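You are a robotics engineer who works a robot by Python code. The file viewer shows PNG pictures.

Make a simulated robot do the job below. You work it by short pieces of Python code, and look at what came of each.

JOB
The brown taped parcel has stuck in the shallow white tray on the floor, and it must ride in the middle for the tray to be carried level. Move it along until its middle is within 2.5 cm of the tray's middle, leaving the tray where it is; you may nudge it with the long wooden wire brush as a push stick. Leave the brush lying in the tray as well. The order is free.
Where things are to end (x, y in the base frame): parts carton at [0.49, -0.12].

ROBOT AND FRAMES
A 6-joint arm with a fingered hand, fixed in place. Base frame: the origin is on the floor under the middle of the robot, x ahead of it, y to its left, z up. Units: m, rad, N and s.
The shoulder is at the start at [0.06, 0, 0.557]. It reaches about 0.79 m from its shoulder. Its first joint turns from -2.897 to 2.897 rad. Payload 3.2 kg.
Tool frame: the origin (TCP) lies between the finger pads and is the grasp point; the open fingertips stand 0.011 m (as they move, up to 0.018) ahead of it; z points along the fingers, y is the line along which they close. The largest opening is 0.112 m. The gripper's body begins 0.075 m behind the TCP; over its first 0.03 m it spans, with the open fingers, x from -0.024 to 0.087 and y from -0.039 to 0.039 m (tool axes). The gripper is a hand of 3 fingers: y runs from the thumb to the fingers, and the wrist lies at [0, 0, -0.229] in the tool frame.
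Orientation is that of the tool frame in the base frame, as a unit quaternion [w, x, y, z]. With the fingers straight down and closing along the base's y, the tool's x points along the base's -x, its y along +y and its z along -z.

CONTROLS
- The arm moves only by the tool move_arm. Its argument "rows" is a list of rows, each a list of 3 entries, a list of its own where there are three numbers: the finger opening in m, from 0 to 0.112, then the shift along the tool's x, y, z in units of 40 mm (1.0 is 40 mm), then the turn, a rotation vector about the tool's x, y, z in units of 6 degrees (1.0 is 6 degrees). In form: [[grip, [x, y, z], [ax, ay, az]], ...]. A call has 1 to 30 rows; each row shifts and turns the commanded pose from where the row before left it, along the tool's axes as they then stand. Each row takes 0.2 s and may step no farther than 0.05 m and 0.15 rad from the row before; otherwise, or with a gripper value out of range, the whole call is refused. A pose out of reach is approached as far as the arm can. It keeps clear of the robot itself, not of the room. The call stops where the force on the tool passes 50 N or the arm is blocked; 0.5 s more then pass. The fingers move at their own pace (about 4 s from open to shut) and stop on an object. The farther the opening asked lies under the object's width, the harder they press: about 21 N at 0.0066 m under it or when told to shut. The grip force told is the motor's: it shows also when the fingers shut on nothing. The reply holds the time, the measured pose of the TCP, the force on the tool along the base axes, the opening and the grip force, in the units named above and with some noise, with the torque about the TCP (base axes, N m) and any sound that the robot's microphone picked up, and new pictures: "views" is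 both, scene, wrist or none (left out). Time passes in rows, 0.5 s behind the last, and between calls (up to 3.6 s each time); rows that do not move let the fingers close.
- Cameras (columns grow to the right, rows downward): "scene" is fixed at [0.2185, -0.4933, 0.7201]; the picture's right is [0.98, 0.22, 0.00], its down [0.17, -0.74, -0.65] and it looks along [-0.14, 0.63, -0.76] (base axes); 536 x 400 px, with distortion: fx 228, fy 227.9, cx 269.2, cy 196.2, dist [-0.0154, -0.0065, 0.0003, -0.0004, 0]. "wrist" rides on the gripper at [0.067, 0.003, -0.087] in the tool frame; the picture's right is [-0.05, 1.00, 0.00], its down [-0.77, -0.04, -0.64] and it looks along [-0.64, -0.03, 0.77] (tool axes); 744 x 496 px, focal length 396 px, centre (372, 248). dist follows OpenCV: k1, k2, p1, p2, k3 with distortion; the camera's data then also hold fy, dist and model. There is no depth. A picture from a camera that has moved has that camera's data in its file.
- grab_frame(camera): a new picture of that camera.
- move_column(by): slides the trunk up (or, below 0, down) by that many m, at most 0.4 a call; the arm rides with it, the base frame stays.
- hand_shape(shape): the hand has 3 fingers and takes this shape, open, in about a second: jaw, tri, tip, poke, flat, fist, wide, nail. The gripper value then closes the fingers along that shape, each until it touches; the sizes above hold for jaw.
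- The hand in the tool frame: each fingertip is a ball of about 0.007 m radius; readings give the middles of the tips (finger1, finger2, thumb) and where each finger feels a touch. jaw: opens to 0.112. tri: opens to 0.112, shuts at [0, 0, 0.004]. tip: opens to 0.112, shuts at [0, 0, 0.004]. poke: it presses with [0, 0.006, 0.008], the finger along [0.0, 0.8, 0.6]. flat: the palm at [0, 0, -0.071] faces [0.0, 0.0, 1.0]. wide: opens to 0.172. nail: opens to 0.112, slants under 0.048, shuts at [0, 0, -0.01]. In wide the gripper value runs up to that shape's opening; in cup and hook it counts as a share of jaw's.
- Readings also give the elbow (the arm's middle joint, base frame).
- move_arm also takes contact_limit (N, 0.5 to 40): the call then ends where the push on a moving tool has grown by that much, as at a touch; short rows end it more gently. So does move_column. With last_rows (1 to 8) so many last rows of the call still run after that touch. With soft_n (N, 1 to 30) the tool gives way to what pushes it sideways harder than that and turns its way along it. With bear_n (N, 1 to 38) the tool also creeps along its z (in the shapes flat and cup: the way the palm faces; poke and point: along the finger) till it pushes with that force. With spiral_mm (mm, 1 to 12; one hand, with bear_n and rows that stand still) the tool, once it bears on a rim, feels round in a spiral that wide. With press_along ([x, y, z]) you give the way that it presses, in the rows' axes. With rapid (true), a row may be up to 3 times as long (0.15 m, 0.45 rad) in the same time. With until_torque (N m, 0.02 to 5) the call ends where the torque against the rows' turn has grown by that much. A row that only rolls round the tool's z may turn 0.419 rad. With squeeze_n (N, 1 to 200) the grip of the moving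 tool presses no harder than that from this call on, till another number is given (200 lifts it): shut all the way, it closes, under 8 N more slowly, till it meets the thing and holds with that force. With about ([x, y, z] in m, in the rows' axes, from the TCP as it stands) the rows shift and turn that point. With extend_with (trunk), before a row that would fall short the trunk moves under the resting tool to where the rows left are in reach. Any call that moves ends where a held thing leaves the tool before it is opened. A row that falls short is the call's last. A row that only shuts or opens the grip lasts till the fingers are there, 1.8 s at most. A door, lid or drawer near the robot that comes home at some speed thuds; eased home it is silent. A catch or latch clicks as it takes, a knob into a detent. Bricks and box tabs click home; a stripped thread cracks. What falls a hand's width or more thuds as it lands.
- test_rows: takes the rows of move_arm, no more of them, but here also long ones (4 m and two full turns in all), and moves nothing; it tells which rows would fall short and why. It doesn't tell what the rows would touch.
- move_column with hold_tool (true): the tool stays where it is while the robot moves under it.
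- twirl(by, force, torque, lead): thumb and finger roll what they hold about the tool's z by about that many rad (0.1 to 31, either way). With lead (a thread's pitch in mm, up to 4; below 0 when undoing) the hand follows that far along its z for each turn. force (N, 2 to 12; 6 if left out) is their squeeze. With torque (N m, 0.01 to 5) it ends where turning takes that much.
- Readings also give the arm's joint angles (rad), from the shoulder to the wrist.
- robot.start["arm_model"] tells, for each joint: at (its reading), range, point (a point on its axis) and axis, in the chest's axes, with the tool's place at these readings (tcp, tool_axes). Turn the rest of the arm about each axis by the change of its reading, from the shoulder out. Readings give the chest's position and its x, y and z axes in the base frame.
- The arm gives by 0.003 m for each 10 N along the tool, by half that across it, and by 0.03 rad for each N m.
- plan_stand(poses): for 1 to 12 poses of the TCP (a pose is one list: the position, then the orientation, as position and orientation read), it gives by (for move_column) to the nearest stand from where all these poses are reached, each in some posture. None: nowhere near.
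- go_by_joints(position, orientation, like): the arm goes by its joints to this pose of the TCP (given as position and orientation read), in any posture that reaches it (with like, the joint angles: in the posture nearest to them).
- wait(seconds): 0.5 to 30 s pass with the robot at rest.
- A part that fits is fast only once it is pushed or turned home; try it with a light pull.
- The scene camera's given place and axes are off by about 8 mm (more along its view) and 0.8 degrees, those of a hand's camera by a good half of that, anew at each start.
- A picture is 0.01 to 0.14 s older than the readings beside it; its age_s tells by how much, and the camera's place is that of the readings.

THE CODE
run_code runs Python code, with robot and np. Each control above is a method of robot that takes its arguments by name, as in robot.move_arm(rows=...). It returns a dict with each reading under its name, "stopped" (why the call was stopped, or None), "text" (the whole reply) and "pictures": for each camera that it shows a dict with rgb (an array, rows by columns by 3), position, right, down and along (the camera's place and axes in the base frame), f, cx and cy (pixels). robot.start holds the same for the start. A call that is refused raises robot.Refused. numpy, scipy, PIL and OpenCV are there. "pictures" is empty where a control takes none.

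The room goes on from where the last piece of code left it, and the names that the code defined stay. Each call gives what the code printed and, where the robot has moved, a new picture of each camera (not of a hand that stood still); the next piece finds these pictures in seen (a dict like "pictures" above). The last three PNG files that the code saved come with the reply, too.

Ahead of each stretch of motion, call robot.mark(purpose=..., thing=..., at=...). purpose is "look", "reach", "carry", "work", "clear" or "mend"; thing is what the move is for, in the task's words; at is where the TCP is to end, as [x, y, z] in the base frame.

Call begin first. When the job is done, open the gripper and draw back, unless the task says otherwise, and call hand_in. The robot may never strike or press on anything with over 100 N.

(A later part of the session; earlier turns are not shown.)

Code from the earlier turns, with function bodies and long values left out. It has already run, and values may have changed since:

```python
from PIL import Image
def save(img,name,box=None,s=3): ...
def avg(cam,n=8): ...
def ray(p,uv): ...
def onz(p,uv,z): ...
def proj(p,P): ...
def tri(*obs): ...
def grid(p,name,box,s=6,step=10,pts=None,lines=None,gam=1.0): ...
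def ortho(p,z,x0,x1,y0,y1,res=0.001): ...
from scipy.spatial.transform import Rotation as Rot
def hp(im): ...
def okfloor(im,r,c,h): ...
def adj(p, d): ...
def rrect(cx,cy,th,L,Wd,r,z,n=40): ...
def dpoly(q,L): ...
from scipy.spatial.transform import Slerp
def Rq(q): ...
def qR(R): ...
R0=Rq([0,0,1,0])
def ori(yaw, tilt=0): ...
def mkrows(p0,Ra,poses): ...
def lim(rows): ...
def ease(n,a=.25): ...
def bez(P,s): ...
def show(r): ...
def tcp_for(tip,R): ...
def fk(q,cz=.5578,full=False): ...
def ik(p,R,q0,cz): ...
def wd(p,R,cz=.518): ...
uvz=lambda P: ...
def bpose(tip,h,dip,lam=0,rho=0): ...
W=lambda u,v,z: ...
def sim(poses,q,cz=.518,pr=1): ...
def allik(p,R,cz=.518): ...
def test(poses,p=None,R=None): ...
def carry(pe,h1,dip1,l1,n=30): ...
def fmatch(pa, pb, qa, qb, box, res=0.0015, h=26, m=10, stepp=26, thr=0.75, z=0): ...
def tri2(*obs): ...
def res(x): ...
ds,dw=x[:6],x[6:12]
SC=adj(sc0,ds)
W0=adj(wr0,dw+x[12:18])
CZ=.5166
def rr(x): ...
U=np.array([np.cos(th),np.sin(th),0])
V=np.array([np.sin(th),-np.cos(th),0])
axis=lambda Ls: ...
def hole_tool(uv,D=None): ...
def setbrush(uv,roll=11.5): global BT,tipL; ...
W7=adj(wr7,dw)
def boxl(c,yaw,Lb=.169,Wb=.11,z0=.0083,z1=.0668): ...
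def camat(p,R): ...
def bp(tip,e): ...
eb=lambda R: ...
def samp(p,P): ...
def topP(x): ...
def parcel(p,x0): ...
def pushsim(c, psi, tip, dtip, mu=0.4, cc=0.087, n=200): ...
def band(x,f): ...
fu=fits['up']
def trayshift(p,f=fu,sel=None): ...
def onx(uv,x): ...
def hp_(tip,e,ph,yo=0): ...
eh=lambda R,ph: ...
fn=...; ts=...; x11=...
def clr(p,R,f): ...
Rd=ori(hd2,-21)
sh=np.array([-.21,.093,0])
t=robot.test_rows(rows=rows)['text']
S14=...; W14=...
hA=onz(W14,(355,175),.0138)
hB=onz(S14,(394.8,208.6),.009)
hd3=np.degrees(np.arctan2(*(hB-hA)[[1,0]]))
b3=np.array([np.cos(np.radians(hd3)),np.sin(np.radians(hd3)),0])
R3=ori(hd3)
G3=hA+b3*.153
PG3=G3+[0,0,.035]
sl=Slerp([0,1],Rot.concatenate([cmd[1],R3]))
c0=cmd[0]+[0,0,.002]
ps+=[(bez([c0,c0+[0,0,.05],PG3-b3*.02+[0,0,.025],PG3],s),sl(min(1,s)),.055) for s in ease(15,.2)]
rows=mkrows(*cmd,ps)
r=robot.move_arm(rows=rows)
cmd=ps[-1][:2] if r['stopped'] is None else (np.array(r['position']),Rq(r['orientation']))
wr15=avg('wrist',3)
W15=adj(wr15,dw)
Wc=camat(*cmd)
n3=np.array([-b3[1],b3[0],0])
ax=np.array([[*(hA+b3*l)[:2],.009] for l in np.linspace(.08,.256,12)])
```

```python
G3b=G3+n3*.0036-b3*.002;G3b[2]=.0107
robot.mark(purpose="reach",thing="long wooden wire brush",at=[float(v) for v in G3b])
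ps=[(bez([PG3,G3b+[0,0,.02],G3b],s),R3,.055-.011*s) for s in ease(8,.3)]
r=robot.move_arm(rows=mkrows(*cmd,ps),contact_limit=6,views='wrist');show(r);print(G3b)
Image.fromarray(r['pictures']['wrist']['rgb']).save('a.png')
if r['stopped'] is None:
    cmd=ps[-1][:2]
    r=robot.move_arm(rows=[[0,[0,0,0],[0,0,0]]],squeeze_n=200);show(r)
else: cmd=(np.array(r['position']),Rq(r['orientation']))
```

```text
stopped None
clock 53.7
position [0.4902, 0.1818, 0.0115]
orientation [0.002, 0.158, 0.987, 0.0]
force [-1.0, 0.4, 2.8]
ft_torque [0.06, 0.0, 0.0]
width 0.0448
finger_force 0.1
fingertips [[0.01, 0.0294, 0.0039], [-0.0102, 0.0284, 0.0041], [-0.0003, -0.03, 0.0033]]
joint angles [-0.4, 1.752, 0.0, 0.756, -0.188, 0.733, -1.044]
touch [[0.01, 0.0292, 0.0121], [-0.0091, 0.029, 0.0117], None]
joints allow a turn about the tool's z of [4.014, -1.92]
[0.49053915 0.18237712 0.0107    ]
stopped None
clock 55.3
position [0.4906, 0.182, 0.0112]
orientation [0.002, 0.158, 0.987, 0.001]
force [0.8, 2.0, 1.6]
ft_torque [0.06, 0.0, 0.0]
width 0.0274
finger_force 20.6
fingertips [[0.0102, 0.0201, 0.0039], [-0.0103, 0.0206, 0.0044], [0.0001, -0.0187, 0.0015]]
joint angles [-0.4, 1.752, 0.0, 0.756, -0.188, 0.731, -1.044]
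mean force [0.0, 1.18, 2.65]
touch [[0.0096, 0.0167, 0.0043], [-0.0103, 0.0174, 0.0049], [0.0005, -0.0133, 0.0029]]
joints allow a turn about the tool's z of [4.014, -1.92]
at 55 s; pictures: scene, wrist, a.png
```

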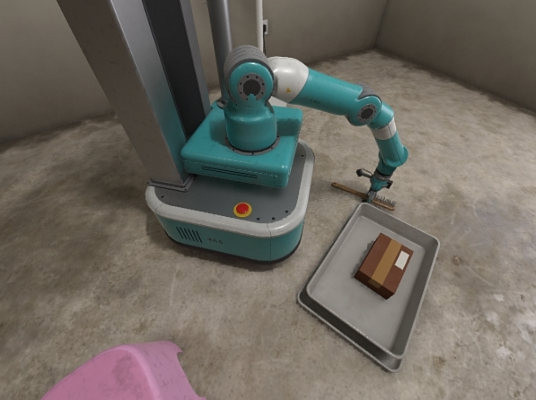

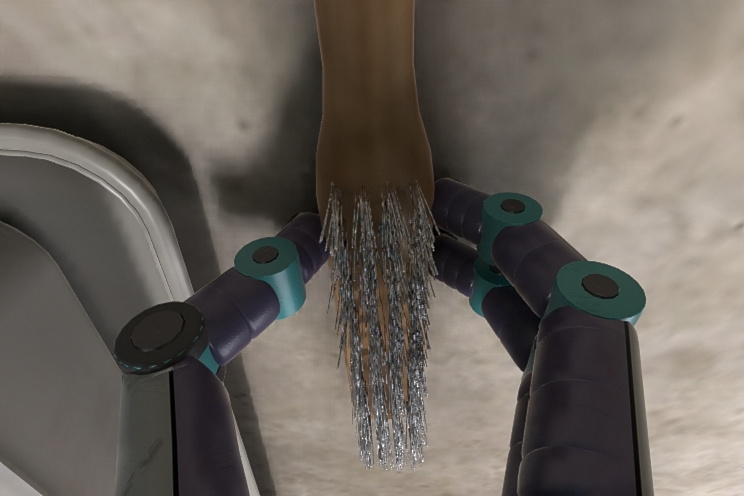

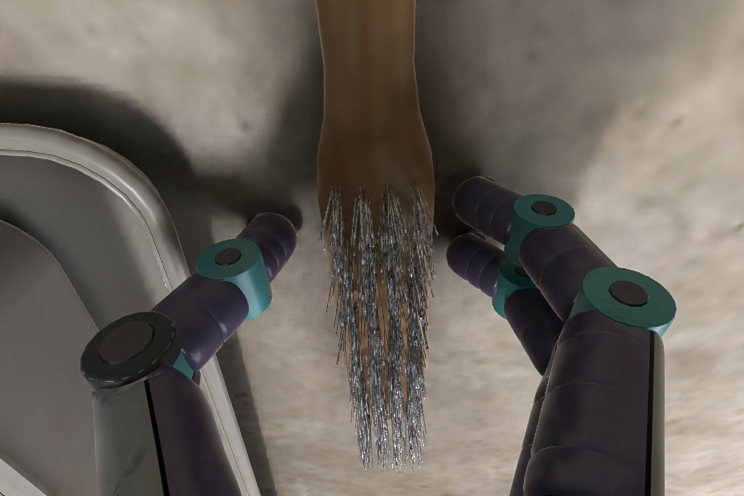

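```python
noseL=np.array([-.088,.0015,.002])
def np_(tip,h,dip):
    R=ori(h,dip);return np.array(tip)-R.apply(noseL),R
pe,Re=np_(W(.126,.053,.052),-45,10);print(uvz(pe),wd(pe,Re,CZ))
brushL=np.array([[x_,.0015+y_,.002] for x_ in np.linspace(-.095,.16,30) for y_ in (-.006,.006)])
hand=np.array([[0,-.019,.004],[0,-.029,-.015],[0,-.044,-.04],[.01,.02,.004],[-.01,.02,.004],[.01,.03,-.014],[-.01,.03,-.014],[.01,.038,-.04],[-.01,.038,-.04],[.075,0,-.085]])
def clr2(p,R,pts,f,xp,rad=.009):
    Q=p+R.apply(pts);P=rrect(*f,200)
    dxy=np.linalg.norm(Q[:,None,:2]-P[None,:,:2],axis=2).min(1);d1=(np.hypot(dxy,np.maximum(0,Q[:,2]-f[6]))).min()-.003-rad
    a=np.array([np.cos(xp[2]),np.sin(xp[2])]);b=np.array([a[1],-a[0]]);q=Q[:,:2]-xp[:2]
    d2=np.linalg.norm(np.maximum(0,np.c_[abs(q@a)-.0845,abs(q@b)-.055,Q[:,2]-.067]),axis=1).min()-rad
    return round(float(d1),3),round(float(d2),3)
sl=Slerp([0,1],Rot.concatenate([R3,Re]))
ps=[(bez([G3b,G3b+[0,0,.15],pe+[-.01,.0,.085],pe],s),sl(float(np.clip((s-.15)/.8,0,1)**1.3)),0) for s in ease(18,.25)]
rows=mkrows(*cmd,ps);print(lim(rows));q=sim(ps,np.array(r['joint angles']),CZ,2)
for p,R,_ in ps:print(uvz(p),clr2(p,R,brushL,fn,x11),clr2(p,R,hand,fn,x11),wd(p,R,CZ).round(3))
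print(robot.test_rows(rows=rows)['text'])
```

```text
[ 0.1547 -0.0284  0.0693] 0.5422635144739806
(18, np.float64(0.0242), np.float64(0.057))
0 [0.491 0.182 0.014] [-0.4   1.74  0.77 -0.19  0.73 -1.04] 0.0 dq 0.01
2 [0.491 0.18  0.041] [-0.4   1.62  0.93 -0.18  0.68 -1.03] 0.0 dq 0.09
4 [0.493 0.165 0.084] [-0.36  1.46  1.13 -0.16  0.65 -1.05] 0.0 dq 0.09
6 [0.498 0.137 0.114] [-0.29  1.36  1.22 -0.13  0.67 -1.09] 0.0 dq 0.04
8 [0.505 0.103 0.128] [-0.21  1.32  1.24 -0.11  0.72 -1.14] 0.0 dq 0.04
10 [0.512 0.07  0.126] [-0.12  1.35  1.19 -0.1   0.78 -1.17] 0.0 dq 0.04
12 [0.519 0.042 0.111] [-0.04  1.43  1.07 -0.09  0.87 -1.19] 0.0 dq 0.07
14 [0.524 0.027 0.087] [-0.    1.55  0.89 -0.1   0.97 -1.18] 0.0 dq 0.09
16 [0.526 0.025 0.071] [ 0.01  1.63  0.78 -0.11  1.02 -1.18] 0.0 dq 0.04
17 [0.527 0.025 0.069] [ 0.01  1.64  0.76 -0.11  1.02 -1.18] 0.0 dq 0.01
[ 0.283  -0.127   0.0144] (0.069, 0.178) (0.029, 0.154) 0.542
[ 0.2826 -0.1267  0.025 ] (0.068, 0.177) (0.029, 0.154) 0.536
[ 0.281  -0.1256  0.0414] (0.067, 0.175) (0.032, 0.152) 0.528
[ 0.2768 -0.1228  0.0618] (0.062, 0.171) (0.04, 0.15) 0.518
[ 0.2687 -0.1172  0.0839] (0.056, 0.162) (0.042, 0.148) 0.507
[ 0.258  -0.1098  0.1013] (0.054, 0.151) (0.041, 0.143) 0.5
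[ 0.2454 -0.1011  0.1144] (0.053, 0.14) (0.043, 0.137) 0.495
[ 0.2317 -0.0914  0.1233] (0.05, 0.127) (0.046, 0.126) 0.493
[ 0.2173 -0.0811  0.1281] (0.047, 0.112) (0.049, 0.113) 0.493
[ 0.203  -0.0707  0.1291] (0.045, 0.096) (0.052, 0.099) 0.495
[ 0.1894 -0.0606  0.1264] (0.043, 0.078) (0.048, 0.084) 0.499
[ 0.1772 -0.0511  0.1203] (0.043, 0.06) (0.041, 0.069) 0.506
[ 0.167  -0.0427  0.1109] (0.04, 0.042) (0.033, 0.054) 0.514
[ 0.1595 -0.0358  0.0985] (0.033, 0.024) (0.025, 0.04) 0.524
[ 0.1559 -0.0317  0.0867] (0.024, 0.013) (0.018, 0.032) 0.532
[ 0.1547 -0.0296  0.0774] (0.016, 0.01) (0.013, 0.027) 0.538
[ 0.1546 -0.0287  0.0713] (0.011, 0.01) (0.01, 0.023) 0.541
[ 0.1547 -0.0284  0.0693] (0.009, 0.01) (0.01, 0.022) 0.542
every row is in reach
fingertips at the last pose, as now bent (base frame): [[0.533, 0.045, 0.068], [0.548, 0.032, 0.064], [0.514, 0.011, 0.068]]
at 55 s; pictures: scene, wrist
```

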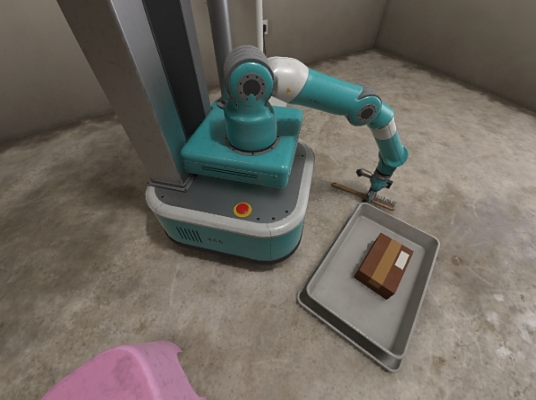

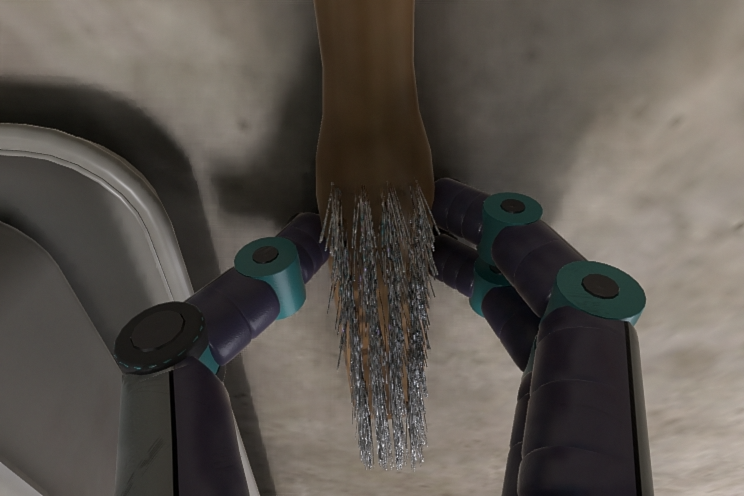

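```python
wr16=seen['wrist']
robot.mark(purpose="carry",thing="long wooden wire brush",at=[float(v) for v in pe])
r=robot.move_arm(rows=rows);show(r);print(pe)
cmd=ps[-1][:2] if r['stopped'] is None else (np.array(r['position']),Rq(r['orientation']))
def look(x0):
    global Sx,Wc,fn,xp,ts
    Sx=adj(avg('scene',6),ds);w=avg('wrist',3);Wc=camat(*cmd);Wc['rgb']=w['rgb']
    xp,c_=parcel(Sx,x0);print('parcel',xp.round(4),round(np.degrees(xp[2]),1),round(c_,3),uvz(np.r_[xp[:2],0]))
    ts,tx=trayshift(Sx,fu,lambda u,v:u<.1);print('tray',ts,'parcel from tray middle',np.linalg.norm(xp[:2]-fu[:2]-tx[:2]).round(4),'from goal',np.linalg.norm(xp[:2]-[.49,-.12]).round(4))
    fn=fu+np.r_[tx,0,0,0,0]
    ax=cmd[0]+cmd[1].apply([[-.103,.0015,.002],[0,.0015,.002],[.165,.0015,.004]])
    grid(Sx,'a.png',(290,160,470,380),5,step=20,lines=[proj(Sx,rrect(*fn)),proj(Sx,boxl(xp,xp[2])[0])],pts=proj(Sx,ax))
    grid(Wc,'b.png',(0,0,744,496),2,step=40,gam=.7,lines=[proj(Wc,boxl(xp,xp[2])[0][:2])])
look(x11)
```

```text
stopped None
clock 59.4
position [0.5263, 0.0235, 0.071]
orientation [-0.079, 0.383, 0.92, 0.031]
force [-0.8, 0.7, -1.0]
ft_torque [0.02, 0.03, -0.03]
width 0.0273
finger_force 20.8
fingertips [[0.0102, 0.0201, 0.0039], [-0.0098, 0.0201, 0.0042], [0.0001, -0.0187, 0.0015]]
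joint angles [0.009, 1.627, 0.0, 0.775, -0.119, 1.016, -1.169]
touch [[0.0106, 0.0157, 0.004], [-0.0097, 0.0157, 0.0038], [-0.0003, -0.0141, 0.0031]]
joints allow a turn about the tool's z of [4.189, -1.745]
[0.52668401 0.02458776 0.06925066]
parcel [ 0.51   -0.1212  1.117 ] 64.0 0.983 [0.0152 0.0171 0.    ]
tray [-0.0103 -0.0016 -0.1777  0.9753] parcel from tray middle 0.0316 from goal 0.0201
at 59 s; pictures: scene, wrist, a.png, b.png
```

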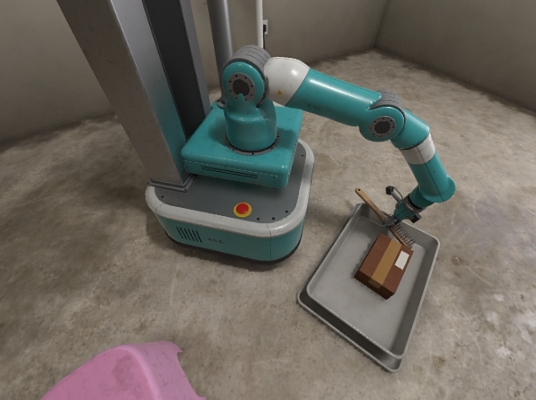

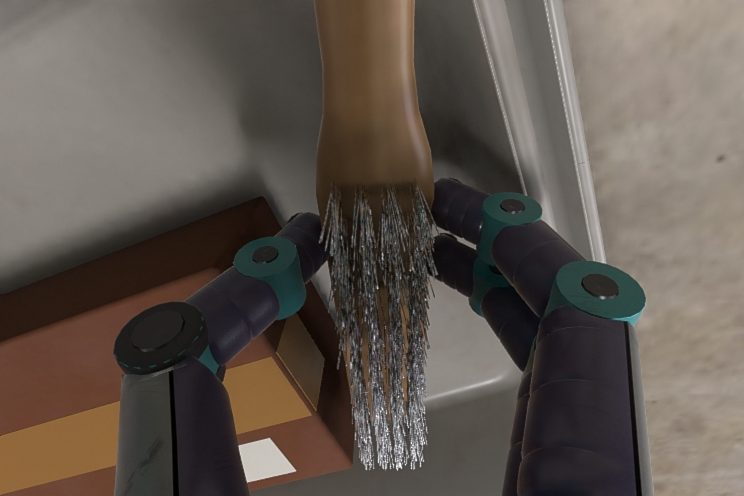

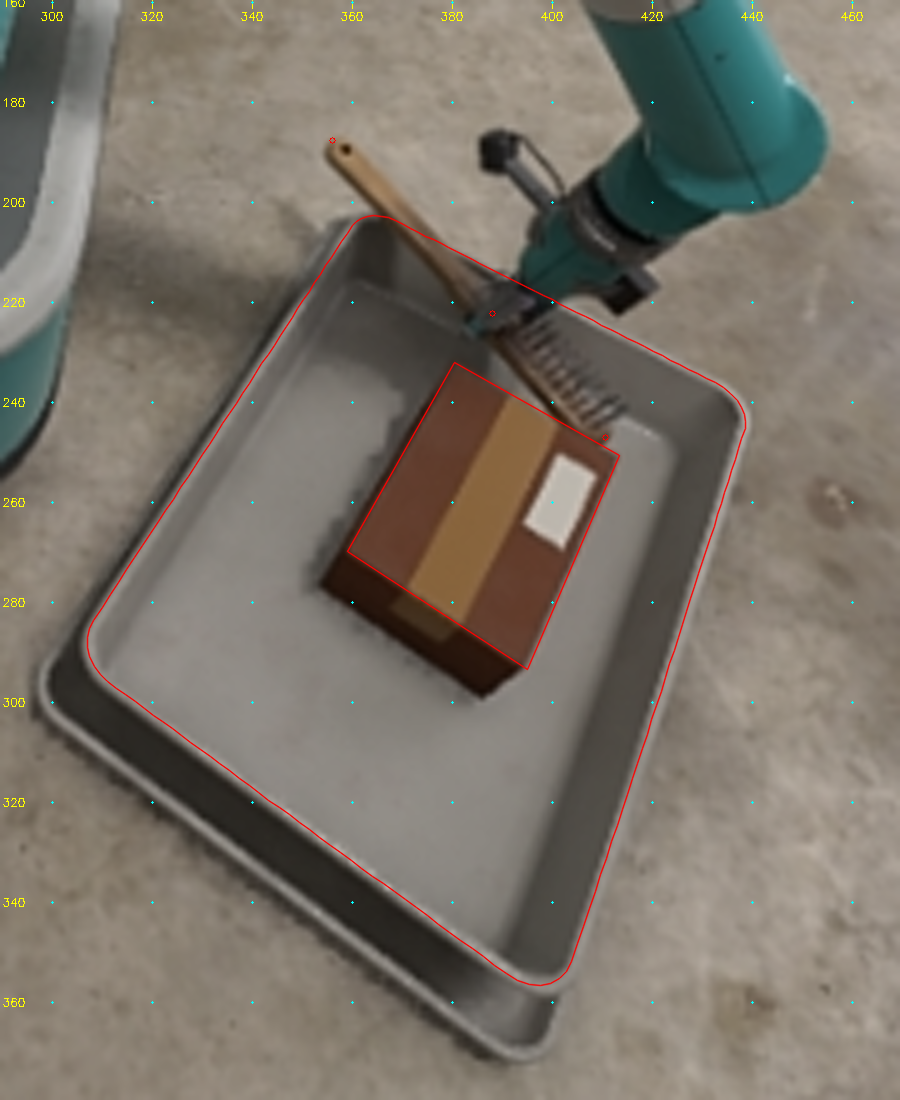

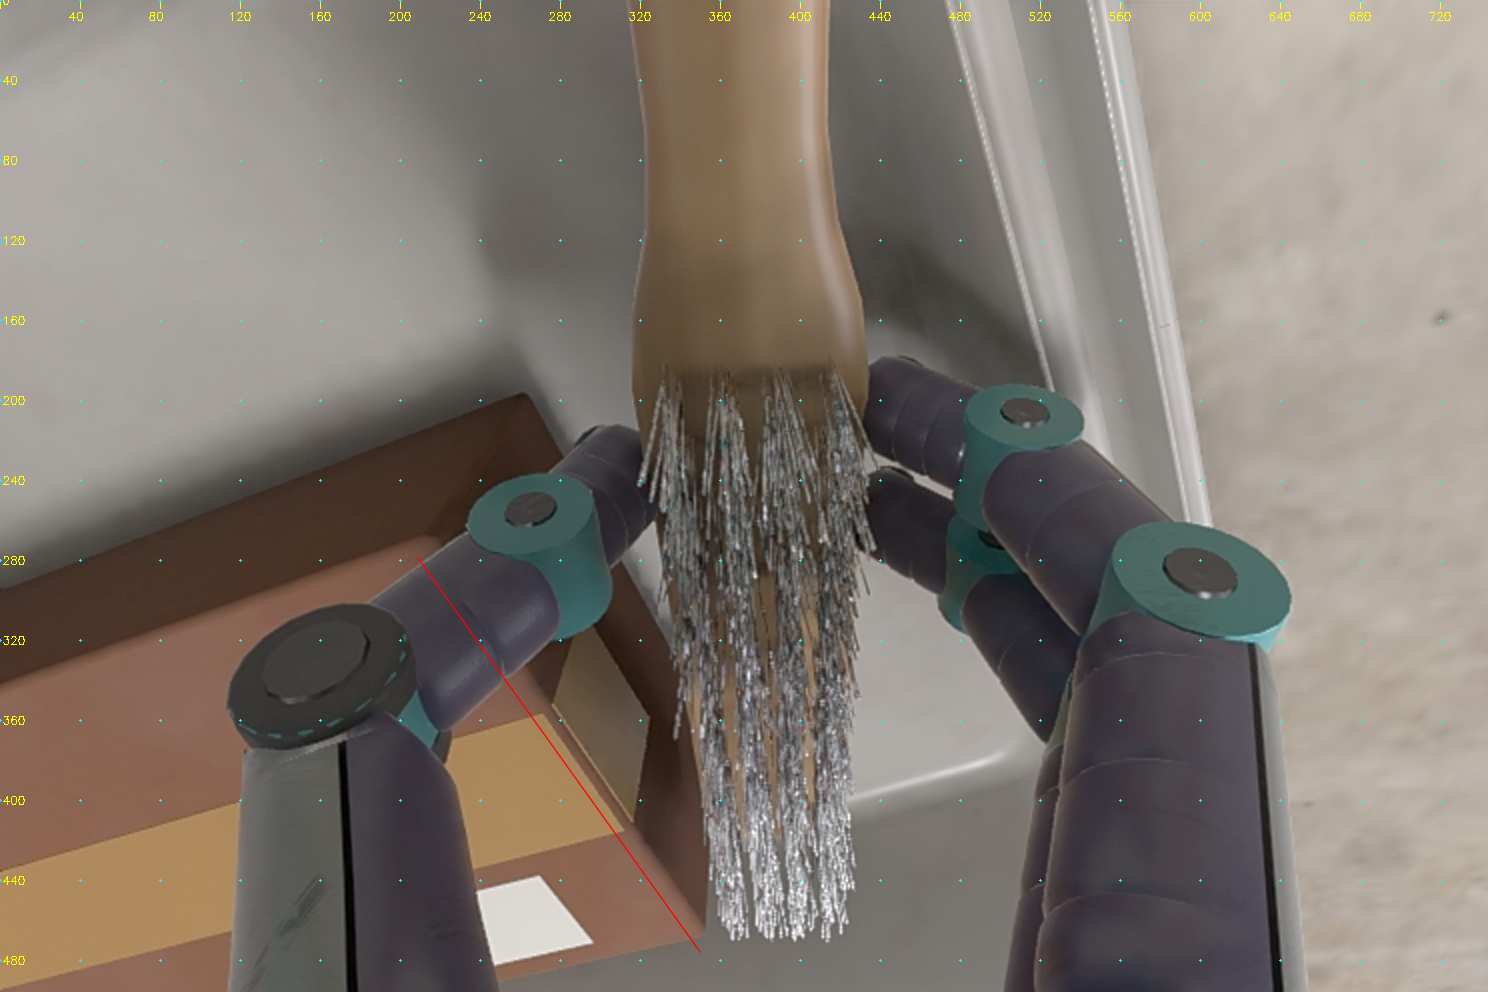

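```python
print(uvz(onz(Wc,(215,267),.0665)),uvz(onz(Wc,(353,465),.0665)))
dv_=U*-.032+V*-.015
ps=[(cmd[0]+dv_*s,cmd[1],0) for s in ease(6,.25)]
robot.mark(purpose="work",thing="brown taped parcel",at=[float(v) for v in ps[-1][0]])
r=robot.move_arm(rows=mkrows(*cmd,ps));show(r)
cmd=ps[-1][:2] if r['stopped'] is None else (np.array(r['position']),Rq(r['orientation']))
look([.495,-.135,1.11])
```

```text
[ 0.105  -0.0383  0.0665] [0.1025 0.0681 0.0665]
stopped None
clock 60.8
position [0.5008, 0.0023, 0.0692]
orientation [-0.079, 0.381, 0.921, 0.031]
force [0.8, 1.1, -1.9]
ft_torque [0.0, -0.02, 0.1]
width 0.0272
finger_force 21.3
fingertips [[0.0102, 0.0201, 0.0039], [-0.0094, 0.0213, 0.0032], [0.0001, -0.0187, 0.0015]]
joint angles [0.054, 1.531, 0.0, 1.033, -0.045, 0.829, -1.194]
touch [[0.0101, 0.0162, 0.0031], [-0.0096, 0.0169, 0.0031], [-0.0001, -0.0134, 0.004]]
joints allow a turn about the tool's z of [4.189, -1.745]
parcel [ 0.4944 -0.1361  1.0929] 62.6 0.975 [-0.0049  0.0091  0.    ]
tray [-0.0107 -0.0017 -0.1617  0.9616] parcel from tray middle 0.0123 from goal 0.0167
at 61 s; pictures: scene, wrist, a.png, b.png
```

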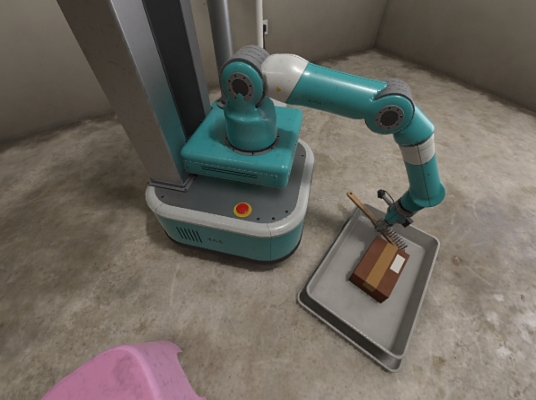

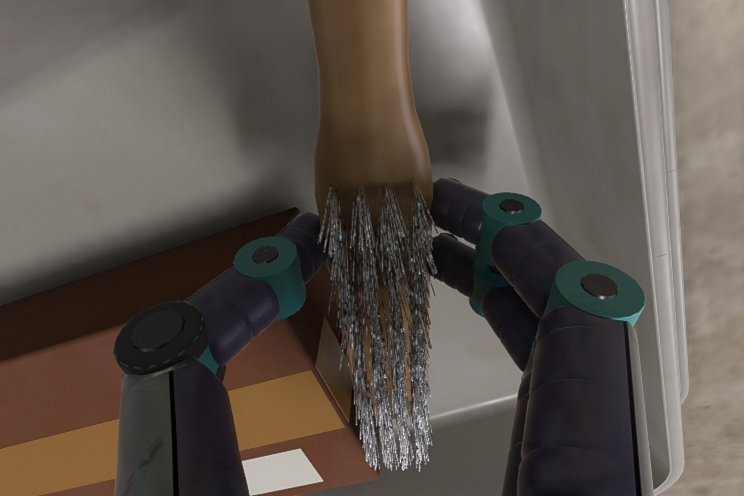

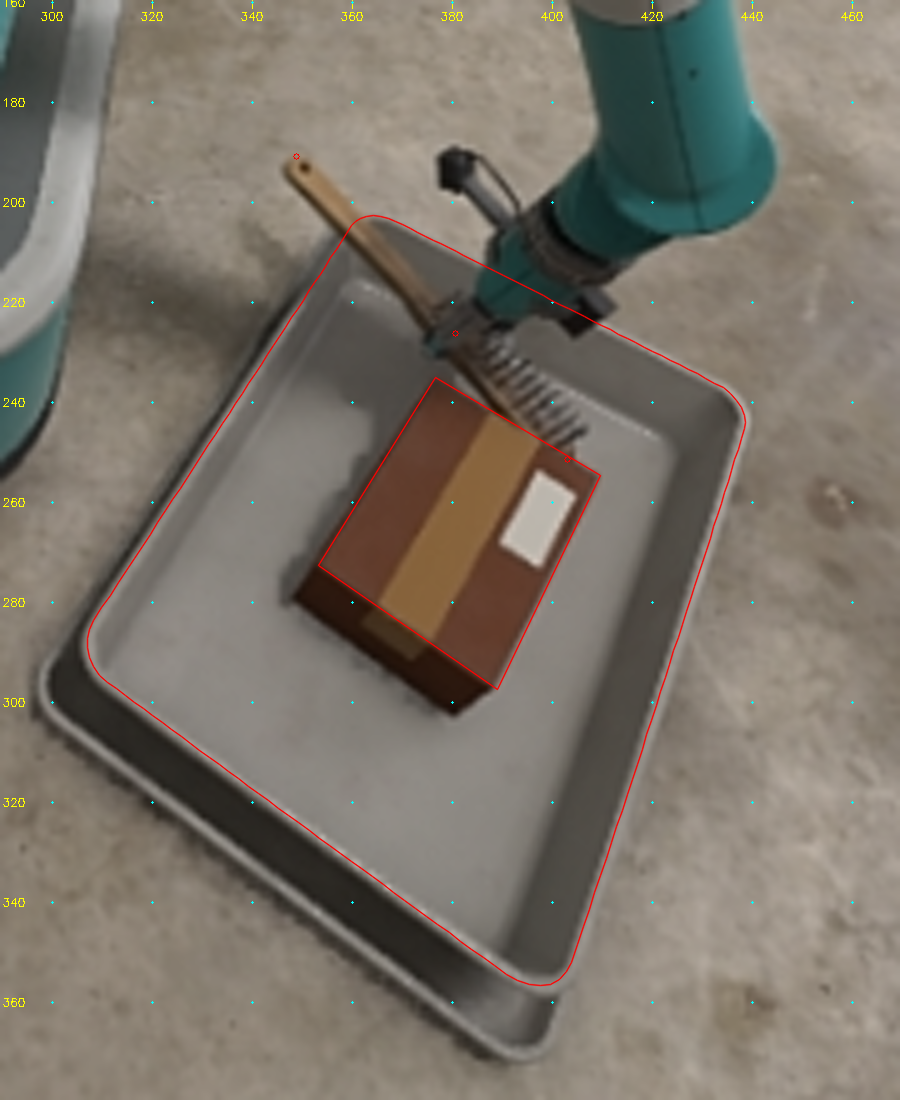

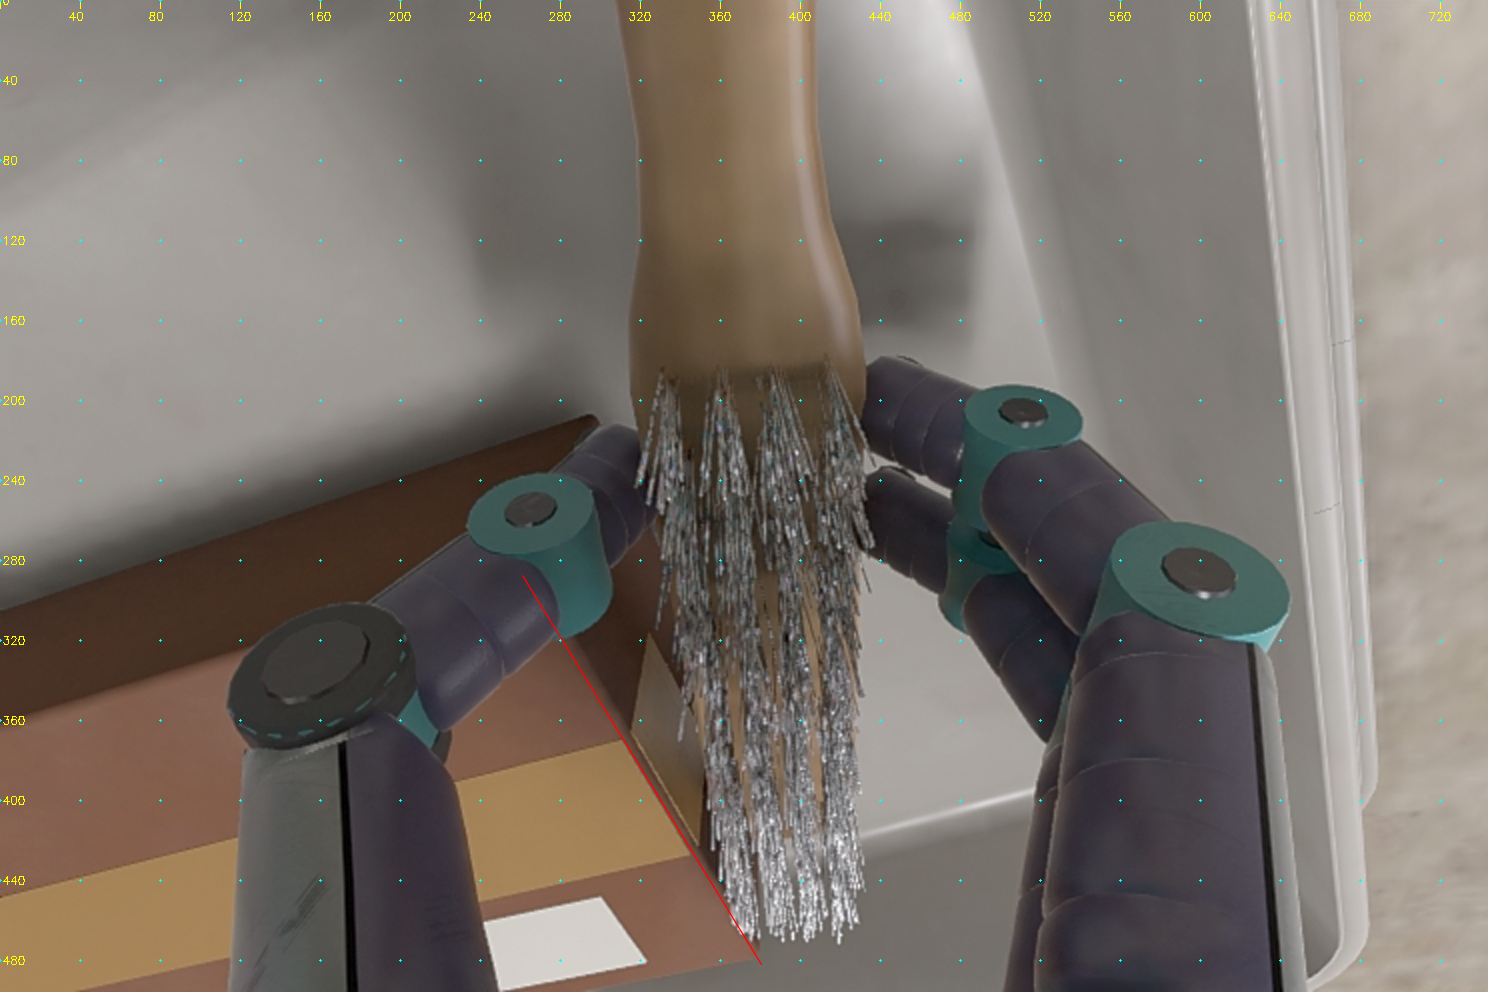

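```python
for uv in [(364,215.2),(383,224.5),(424,252),(412.5,286),(403,312),(394,343),(356,221),(340,249),(320,279)]: print(uv,uvz(onz(SC,uv,.0095)))
print('wrist',[uvz(onz(Wc,uv,.0095)) for uv in [(435,417),(515,396)]],[uvz(onz(W0,uv,.0095)) for uv in [(0,235),(90,256),(294,190),(287,215)]],[uvz(onz(W7,uv,.0095)) for uv in [(463,380),(480,480)]])
grid(Sx,'a.png',(295,240,440,375),8,step=10,gam=.8,lines=[proj(Sx,rrect(fn[0],fn[1],fn[2],fn[3]-.024,fn[4]-.024,.015,.0095))])
```

```text
(364, 215.2) [ 0.1839 -0.1087  0.0095]
(383, 224.5) [ 0.1871 -0.0346  0.0095]
(424, 252) [0.1632 0.1198 0.0095]
(412.5, 286) [0.0182 0.121  0.0095]
(403, 312) [-0.0765  0.1205  0.0095]
(394, 343) [-0.1702  0.1254  0.0095]
(356, 221) [ 0.1394 -0.1223  0.0095]
(340, 249) [-0.0045 -0.1182  0.0095]
(320, 279) [-0.1386 -0.1215  0.0095]
wrist [array([0.0955, 0.1106, 0.0095]), array([0.144 , 0.1106, 0.0095])] [array([-0.1509,  0.1267,  0.0095]), array([-0.043 ,  0.1223,  0.0095]), array([ 0.1893, -0.0843,  0.0095]), array([ 0.1905, -0.0455,  0.0095])] [array([0.1575, 0.1183, 0.0095]), array([0.0696, 0.1166, 0.0095])]
at 61 s; pictures: a.png
```

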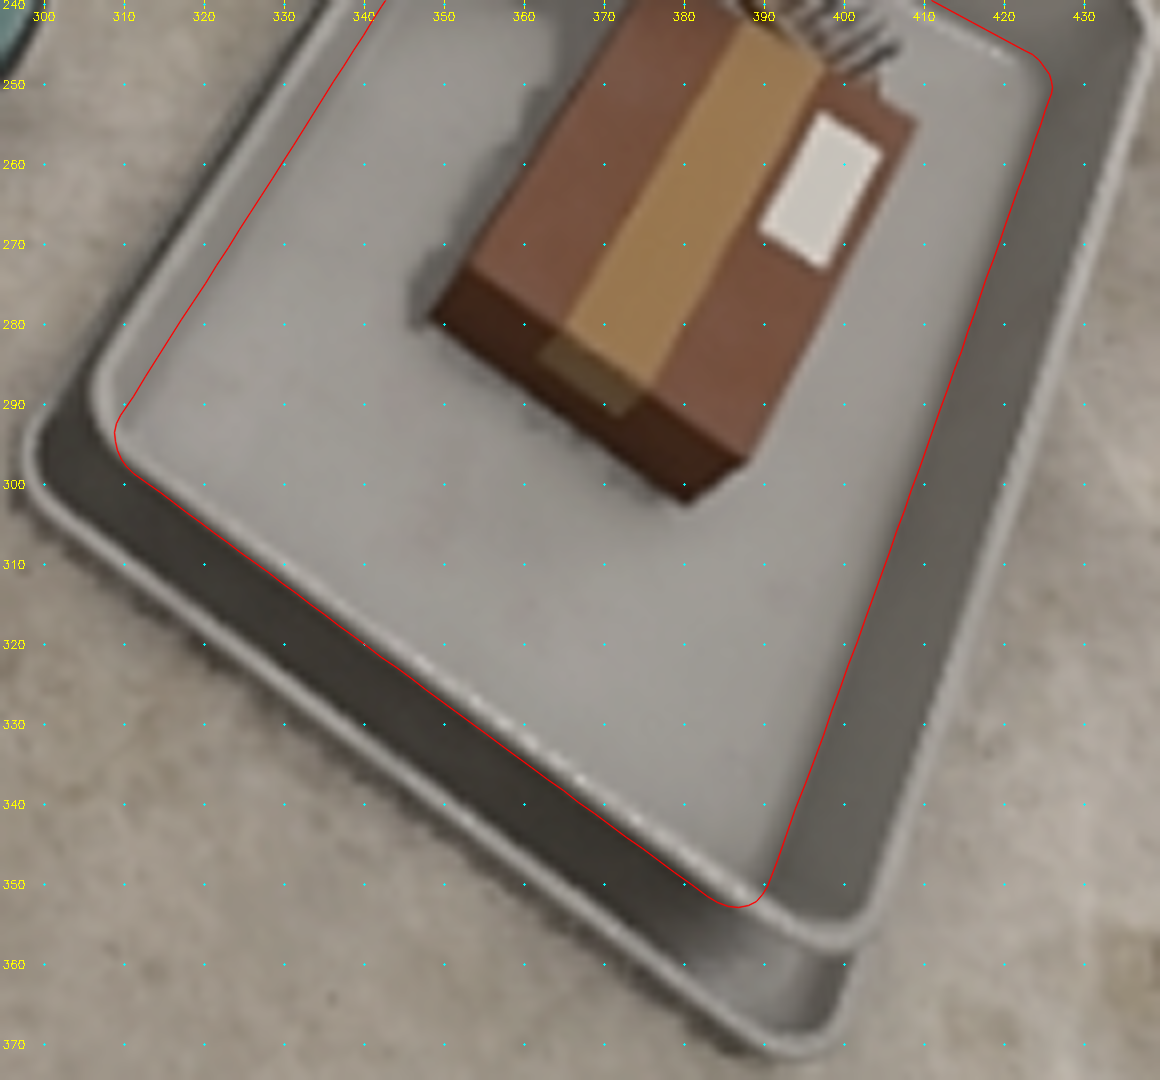

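```python
from scipy.optimize import differential_evolution
def chain(P,n=5): return np.vstack([np.linspace(a,b,n) for a,b in zip(P[:-1],P[1:])])
def handpts(op):
    d=(op-.027)/2
    th_=[[0,-.019-d,.003],[0,-.0275-.93*d,-.015],[0,-.0435-.5*d,-.038-.3*d],[0,-.028,-.072]]
    out=[chain(np.array(th_))]
    for x_ in (-.01,.01): out.append(chain(np.array([[x_,.020+d,.004],[x_,.030+.85*d,-.013],[x_,.038+.5*d,-.039-.3*d],[x_,.028,-.072]])))
    return np.vstack(out)
HP=handpts(.035)
bx=np.array([-.088,-.06,-.03,0,.02,.045,.08,.12,.153]);br=np.array([.015,.015,.015,.015,.015,.0098,.0105,.0118,.012])
bxs=np.linspace(-.088,.153,40);brs=np.interp(bxs,bx,br);BP=np.c_[bxs,.0015-bxs*.015,np.full(40,.002)]
def wall_d(Q):
    a=np.array([np.cos(fn[2]),np.sin(fn[2])]);b=np.array([a[1],-a[0]]);q=Q[:,:2]-fn[:2]
    ins=np.interp(Q[:,2],[.017,.063],[.0105,.0035]);rc=.018
    e=np.c_[abs(q@a)-(fn[3]/2-ins-rc),abs(q@b)-(fn[4]/2-ins-rc)]
    d=-(np.linalg.norm(np.maximum(e,0),axis=1)+np.minimum(e.max(1),0)-rc)
    hz=np.maximum(0,Q[:,2]-.065)
    return np.where(hz>0,np.hypot(np.maximum(np.abs(d+.0035)-.0035,0),hz),d)
def box_d(Q):
    a=np.array([np.cos(xp[2]),np.sin(xp[2])]);b=np.array([a[1],-a[0]]);q=Q[:,:2]-xp[:2]
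    e=np.c_[abs(q@a)-.0845,abs(q@b)-.0545,Q[:,2]-.067]
    return np.linalg.norm(np.maximum(e,0),axis=1)+np.minimum(e.max(1),0)
def cl(p,R,HP=HP):
    Hq=p+R.apply(HP);Bq=p+R.apply(BP)
    return np.array([(wall_d(Hq)-.009).min(),(box_d(Hq)-.009).min(),(wall_d(Bq)-brs).min(),(box_d(Bq)-brs).min()])
def pl(x): return W(x[0],x[1],.0205+.088*np.sin(np.radians(x[3]))+.008*abs(np.radians(x[4]))),Rot.from_euler('ZYX',x[2:5],degrees=True)*R0
for nm,bn in {'A':[(-.13,0),(-.11,-.06),(-125,-95)],'F':[(-.19,-.11),(-.03,.06),(-65,-35)],'F2':[(-.19,-.11),(-.03,.06),(-15,15)],'C':[(.1,.17),(-.03,.06),(-15,15)],'B':[(0,.11),(-.11,-.06),(45,80)],'F3':[(-.19,-.11),(-.06,.03),(-195,-165)]}.items():
    for dm,rm in ((.01,.01),(3,10),(12,12)):
        o=differential_evolution(lambda x:-cl(*pl(x)).min(),bn+[(0,dm),(-rm,rm)],seed=1,maxiter=50,popsize=10,tol=1e-3,polish=False)
        print(nm,o.x.round(3),cl(*pl(o.x)).round(4))
```

```text
A [-1.04000e-01 -7.90000e-02 -1.23136e+02  8.00000e-03 -8.00000e-03] [0.0024 0.0024 0.0024 0.0024]
A [-1.03000e-01 -8.80000e-02 -1.24988e+02  2.96300e+00 -9.98700e+00] [0.0043 0.0042 0.0042 0.0062]
A [-1.03000e-01 -9.10000e-02 -1.24999e+02  1.19920e+01 -1.18050e+01] [0.0062 0.0062 0.0062 0.0101]
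F [-1.4700e-01  2.5000e-02 -5.3259e+01  9.0000e-03 -2.0000e-03] [0.0189 0.0077 0.0071 0.0071]
F [-1.4800e-01  2.4000e-02 -5.2836e+01  2.9990e+00  9.7380e+00] [0.012 0.016 0.008 0.008]
F [-1.4700e-01  2.1000e-02 -5.1291e+01  1.1992e+01  9.2320e+00] [0.0114 0.0176 0.0113 0.0113]
F2 [-0.141  0.028 -4.921  0.01   0.009] [0.0225 0.0008 0.0008 0.0184]
F2 [-0.137  0.026 -3.107  2.989  9.95 ] [0.0213 0.0037 0.0037 0.0127]
F2 [-0.142  0.023 -3.679 11.998 11.967] [0.0184 0.0084 0.0083 0.016 ]
C [ 0.132  0.028 -2.058  0.009 -0.003] [0.0117 0.0034 0.0034 0.0097]
C [ 0.129  0.026 -0.959  3.    -9.817] [0.0083 0.0092 0.0057 0.0057]
C [ 0.129  0.024 -2.785 12.    -7.891] [0.0091 0.0131 0.009  0.009 ]
B [ 8.5000e-02 -8.4000e-02  7.3879e+01  1.0000e-02  8.0000e-03] [0.0007 0.0007 0.0007 0.0007]
B [ 0.084 -0.089 75.021  2.999  9.998] [0.0026 0.0026 0.0026 0.0026]
B [ 0.084 -0.089 74.501 11.991 11.905] [0.0049 0.0049 0.0049 0.0049]
F3 [-1.50000e-01 -3.10000e-02 -1.80392e+02  9.00000e-03 -3.00000e-03] [0.0156 0.0129 0.0049 0.0049]
F3 [-1.50000e-01 -3.00000e-02 -1.80793e+02  2.99800e+00  9.99000e+00] [0.0216 0.0078 0.0058 0.0059]
F3 [-1.49000e-01 -2.70000e-02 -1.82406e+02  1.19980e+01  8.76700e+00] [0.0215 0.0097 0.0093 0.0093]
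at 61 s; pictures: none, as the robot has not moved
```

```python
Pl,Rl=pl([-.1475+.002,.025-.003,-53.2,0,4]);print(Pl,wd(Pl,Rl,CZ))
PPl=Pl+[0,0,.068]
sl=Slerp([0,1],Rot.concatenate([cmd[1],Rl]))
c0=cmd[0]
ps=[(bez([c0,c0+U*.025+[0,0,.045],c0+U*.02+[0,0,.085],(c0+PPl)/2+[-.01,0,.05],PPl+[0,0,.04],PPl],s),sl(min(1,s)),0) for s in ease(20,.2)]
rows=mkrows(*cmd,ps);print(lim(rows));q=sim(ps+[(Pl,Rl)],np.array(r['joint angles']),CZ,4)
HS=handpts(.027);C=np.array([cl(p,R,HS) for p,R,_ in ps])
for (p,R,_),c in zip(ps,C):print(uvz(p),c.round(3))
t=robot.test_rows(rows=rows+mkrows(PPl,Rl,[(Pl,Rl,0)]))['text'];print(t)
if t.startswith('every') and C[3:].min()>.004:
    robot.mark(purpose="carry",thing="long wooden wire brush",at=[float(v) for v in Pl])
    r=robot.move_arm(rows=rows);show(r);print(PPl)
    cmd=ps[-1][:2] if r['stopped'] is None else (np.array(r['position']),Rq(r['orientation']))
    w=avg('wrist',3);Wm=adj(w,dw);Wc=camat(*cmd);Wc['rgb']=w['rgb'];Sy=adj(avg('scene',6),ds)
    grid(Wc,'b.png',(0,0,744,496),2,step=40,gam=.7,lines=[proj(Wc,boxl(xp,xp[2])[0][2:4]),proj(Wc,rrect(*fn)[115:175])])
    grid(Sy,'a.png',(290,200,470,380),6,step=20,pts=proj(Sy,cmd[0]+cmd[1].apply([[-.103,.003,.002],[.153,-.001,-.004]])))
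```

```text
[ 0.44750943 -0.26930082  0.02105851] 0.5380745717999038
(20, np.float64(0.0319), np.float64(0.015))
0 [0.5   0.003 0.071] [ 0.05  1.53  1.04 -0.04  0.83 -1.2 ] 0.0 dq 0.01
4 [0.504 0.007 0.107] [ 0.04  1.39  1.19 -0.03  0.77 -1.14] 0.0 dq 0.05
8 [ 0.489 -0.055  0.13 ] [ 0.17  1.27  1.38 -0.01  0.64 -1.19] 0.0 dq 0.05
12 [ 0.464 -0.174  0.126] [ 0.44  1.28  1.37 -0.03  0.61 -1.39] 0.0 dq 0.07
16 [ 0.448 -0.263  0.101] [ 0.63  1.41  1.16 -0.05  0.66 -1.55] 0.0 dq 0.05
20 [ 0.448 -0.269  0.021] [ 0.64  1.71  0.82 -0.06  0.7  -1.56] 0.0 dq 0.31
[ 0.1236 -0.0434  0.071 ] [0.036 0.015 0.01  0.003]
[ 0.1262 -0.0434  0.0762] [0.036 0.019 0.015 0.005]
[ 0.1296 -0.0434  0.0846] [0.037 0.026 0.022 0.008]
[ 0.1316 -0.043   0.0956] [0.04  0.033 0.032 0.013]
[ 0.1292 -0.0421  0.1066] [0.049 0.039 0.042 0.018]
[ 0.1215 -0.0403  0.1156] [0.061 0.042 0.05  0.023]
[ 0.1082 -0.0377  0.1226] [0.075 0.044 0.057 0.028]
[ 0.0896 -0.034   0.1275] [0.093 0.048 0.061 0.034]
[ 0.0664 -0.0294  0.1304] [0.107 0.05  0.063 0.038]
[ 0.0393 -0.0238  0.1315] [0.112 0.051 0.063 0.04 ]
[ 0.0096 -0.0174  0.131 ] [0.118 0.051 0.062 0.041]
[-0.0214 -0.0104  0.1291] [0.123 0.049 0.059 0.04 ]
[-0.0523 -0.003   0.1259] [0.122 0.046 0.055 0.038]
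[-0.0814  0.0042  0.1215] [0.113 0.042 0.049 0.036]
[-0.1069  0.0109  0.1159] [0.094 0.037 0.043 0.033]
[-0.1273  0.0166  0.1089] [0.073 0.033 0.036 0.031]
[-0.1394  0.0201  0.1014] [0.059 0.033 0.03  0.025]
[-0.1443  0.0216  0.0949] [0.052 0.031 0.025 0.02 ]
[-0.1454  0.022   0.0906] [0.049 0.03  0.021 0.017]
[-0.1455  0.022   0.0891] [0.048 0.029 0.02  0.016]
every row is in reach
fingertips at the last pose, as now bent (base frame): [[0.458, -0.25, 0.02], [0.47, -0.265, 0.02], [0.433, -0.281, 0.019]]
stopped None
clock 65.1
position [0.4486, -0.2705, 0.092]
orientation [0.016, 0.45, 0.892, 0.032]
force [0.1, -0.3, -0.2]
ft_torque [-0.02, -0.03, 0.0]
width 0.0272
finger_force 21.0
fingertips [[0.0102, 0.0201, 0.0039], [-0.01, 0.0206, 0.0037], [-0.0004, -0.0175, 0.0025]]
joint angles [0.642, 1.449, 0.0, 1.117, -0.038, 0.651, -1.557]
touch [[0.0102, 0.0163, 0.0043], [-0.0103, 0.0158, 0.0038], [-0.0003, -0.0138, 0.0035]]
joints allow a turn about the tool's z of [4.538, -1.396]
[ 0.44750943 -0.26930082  0.08905851]
at 65 s; pictures: scene, wrist, b.png, a.png
```

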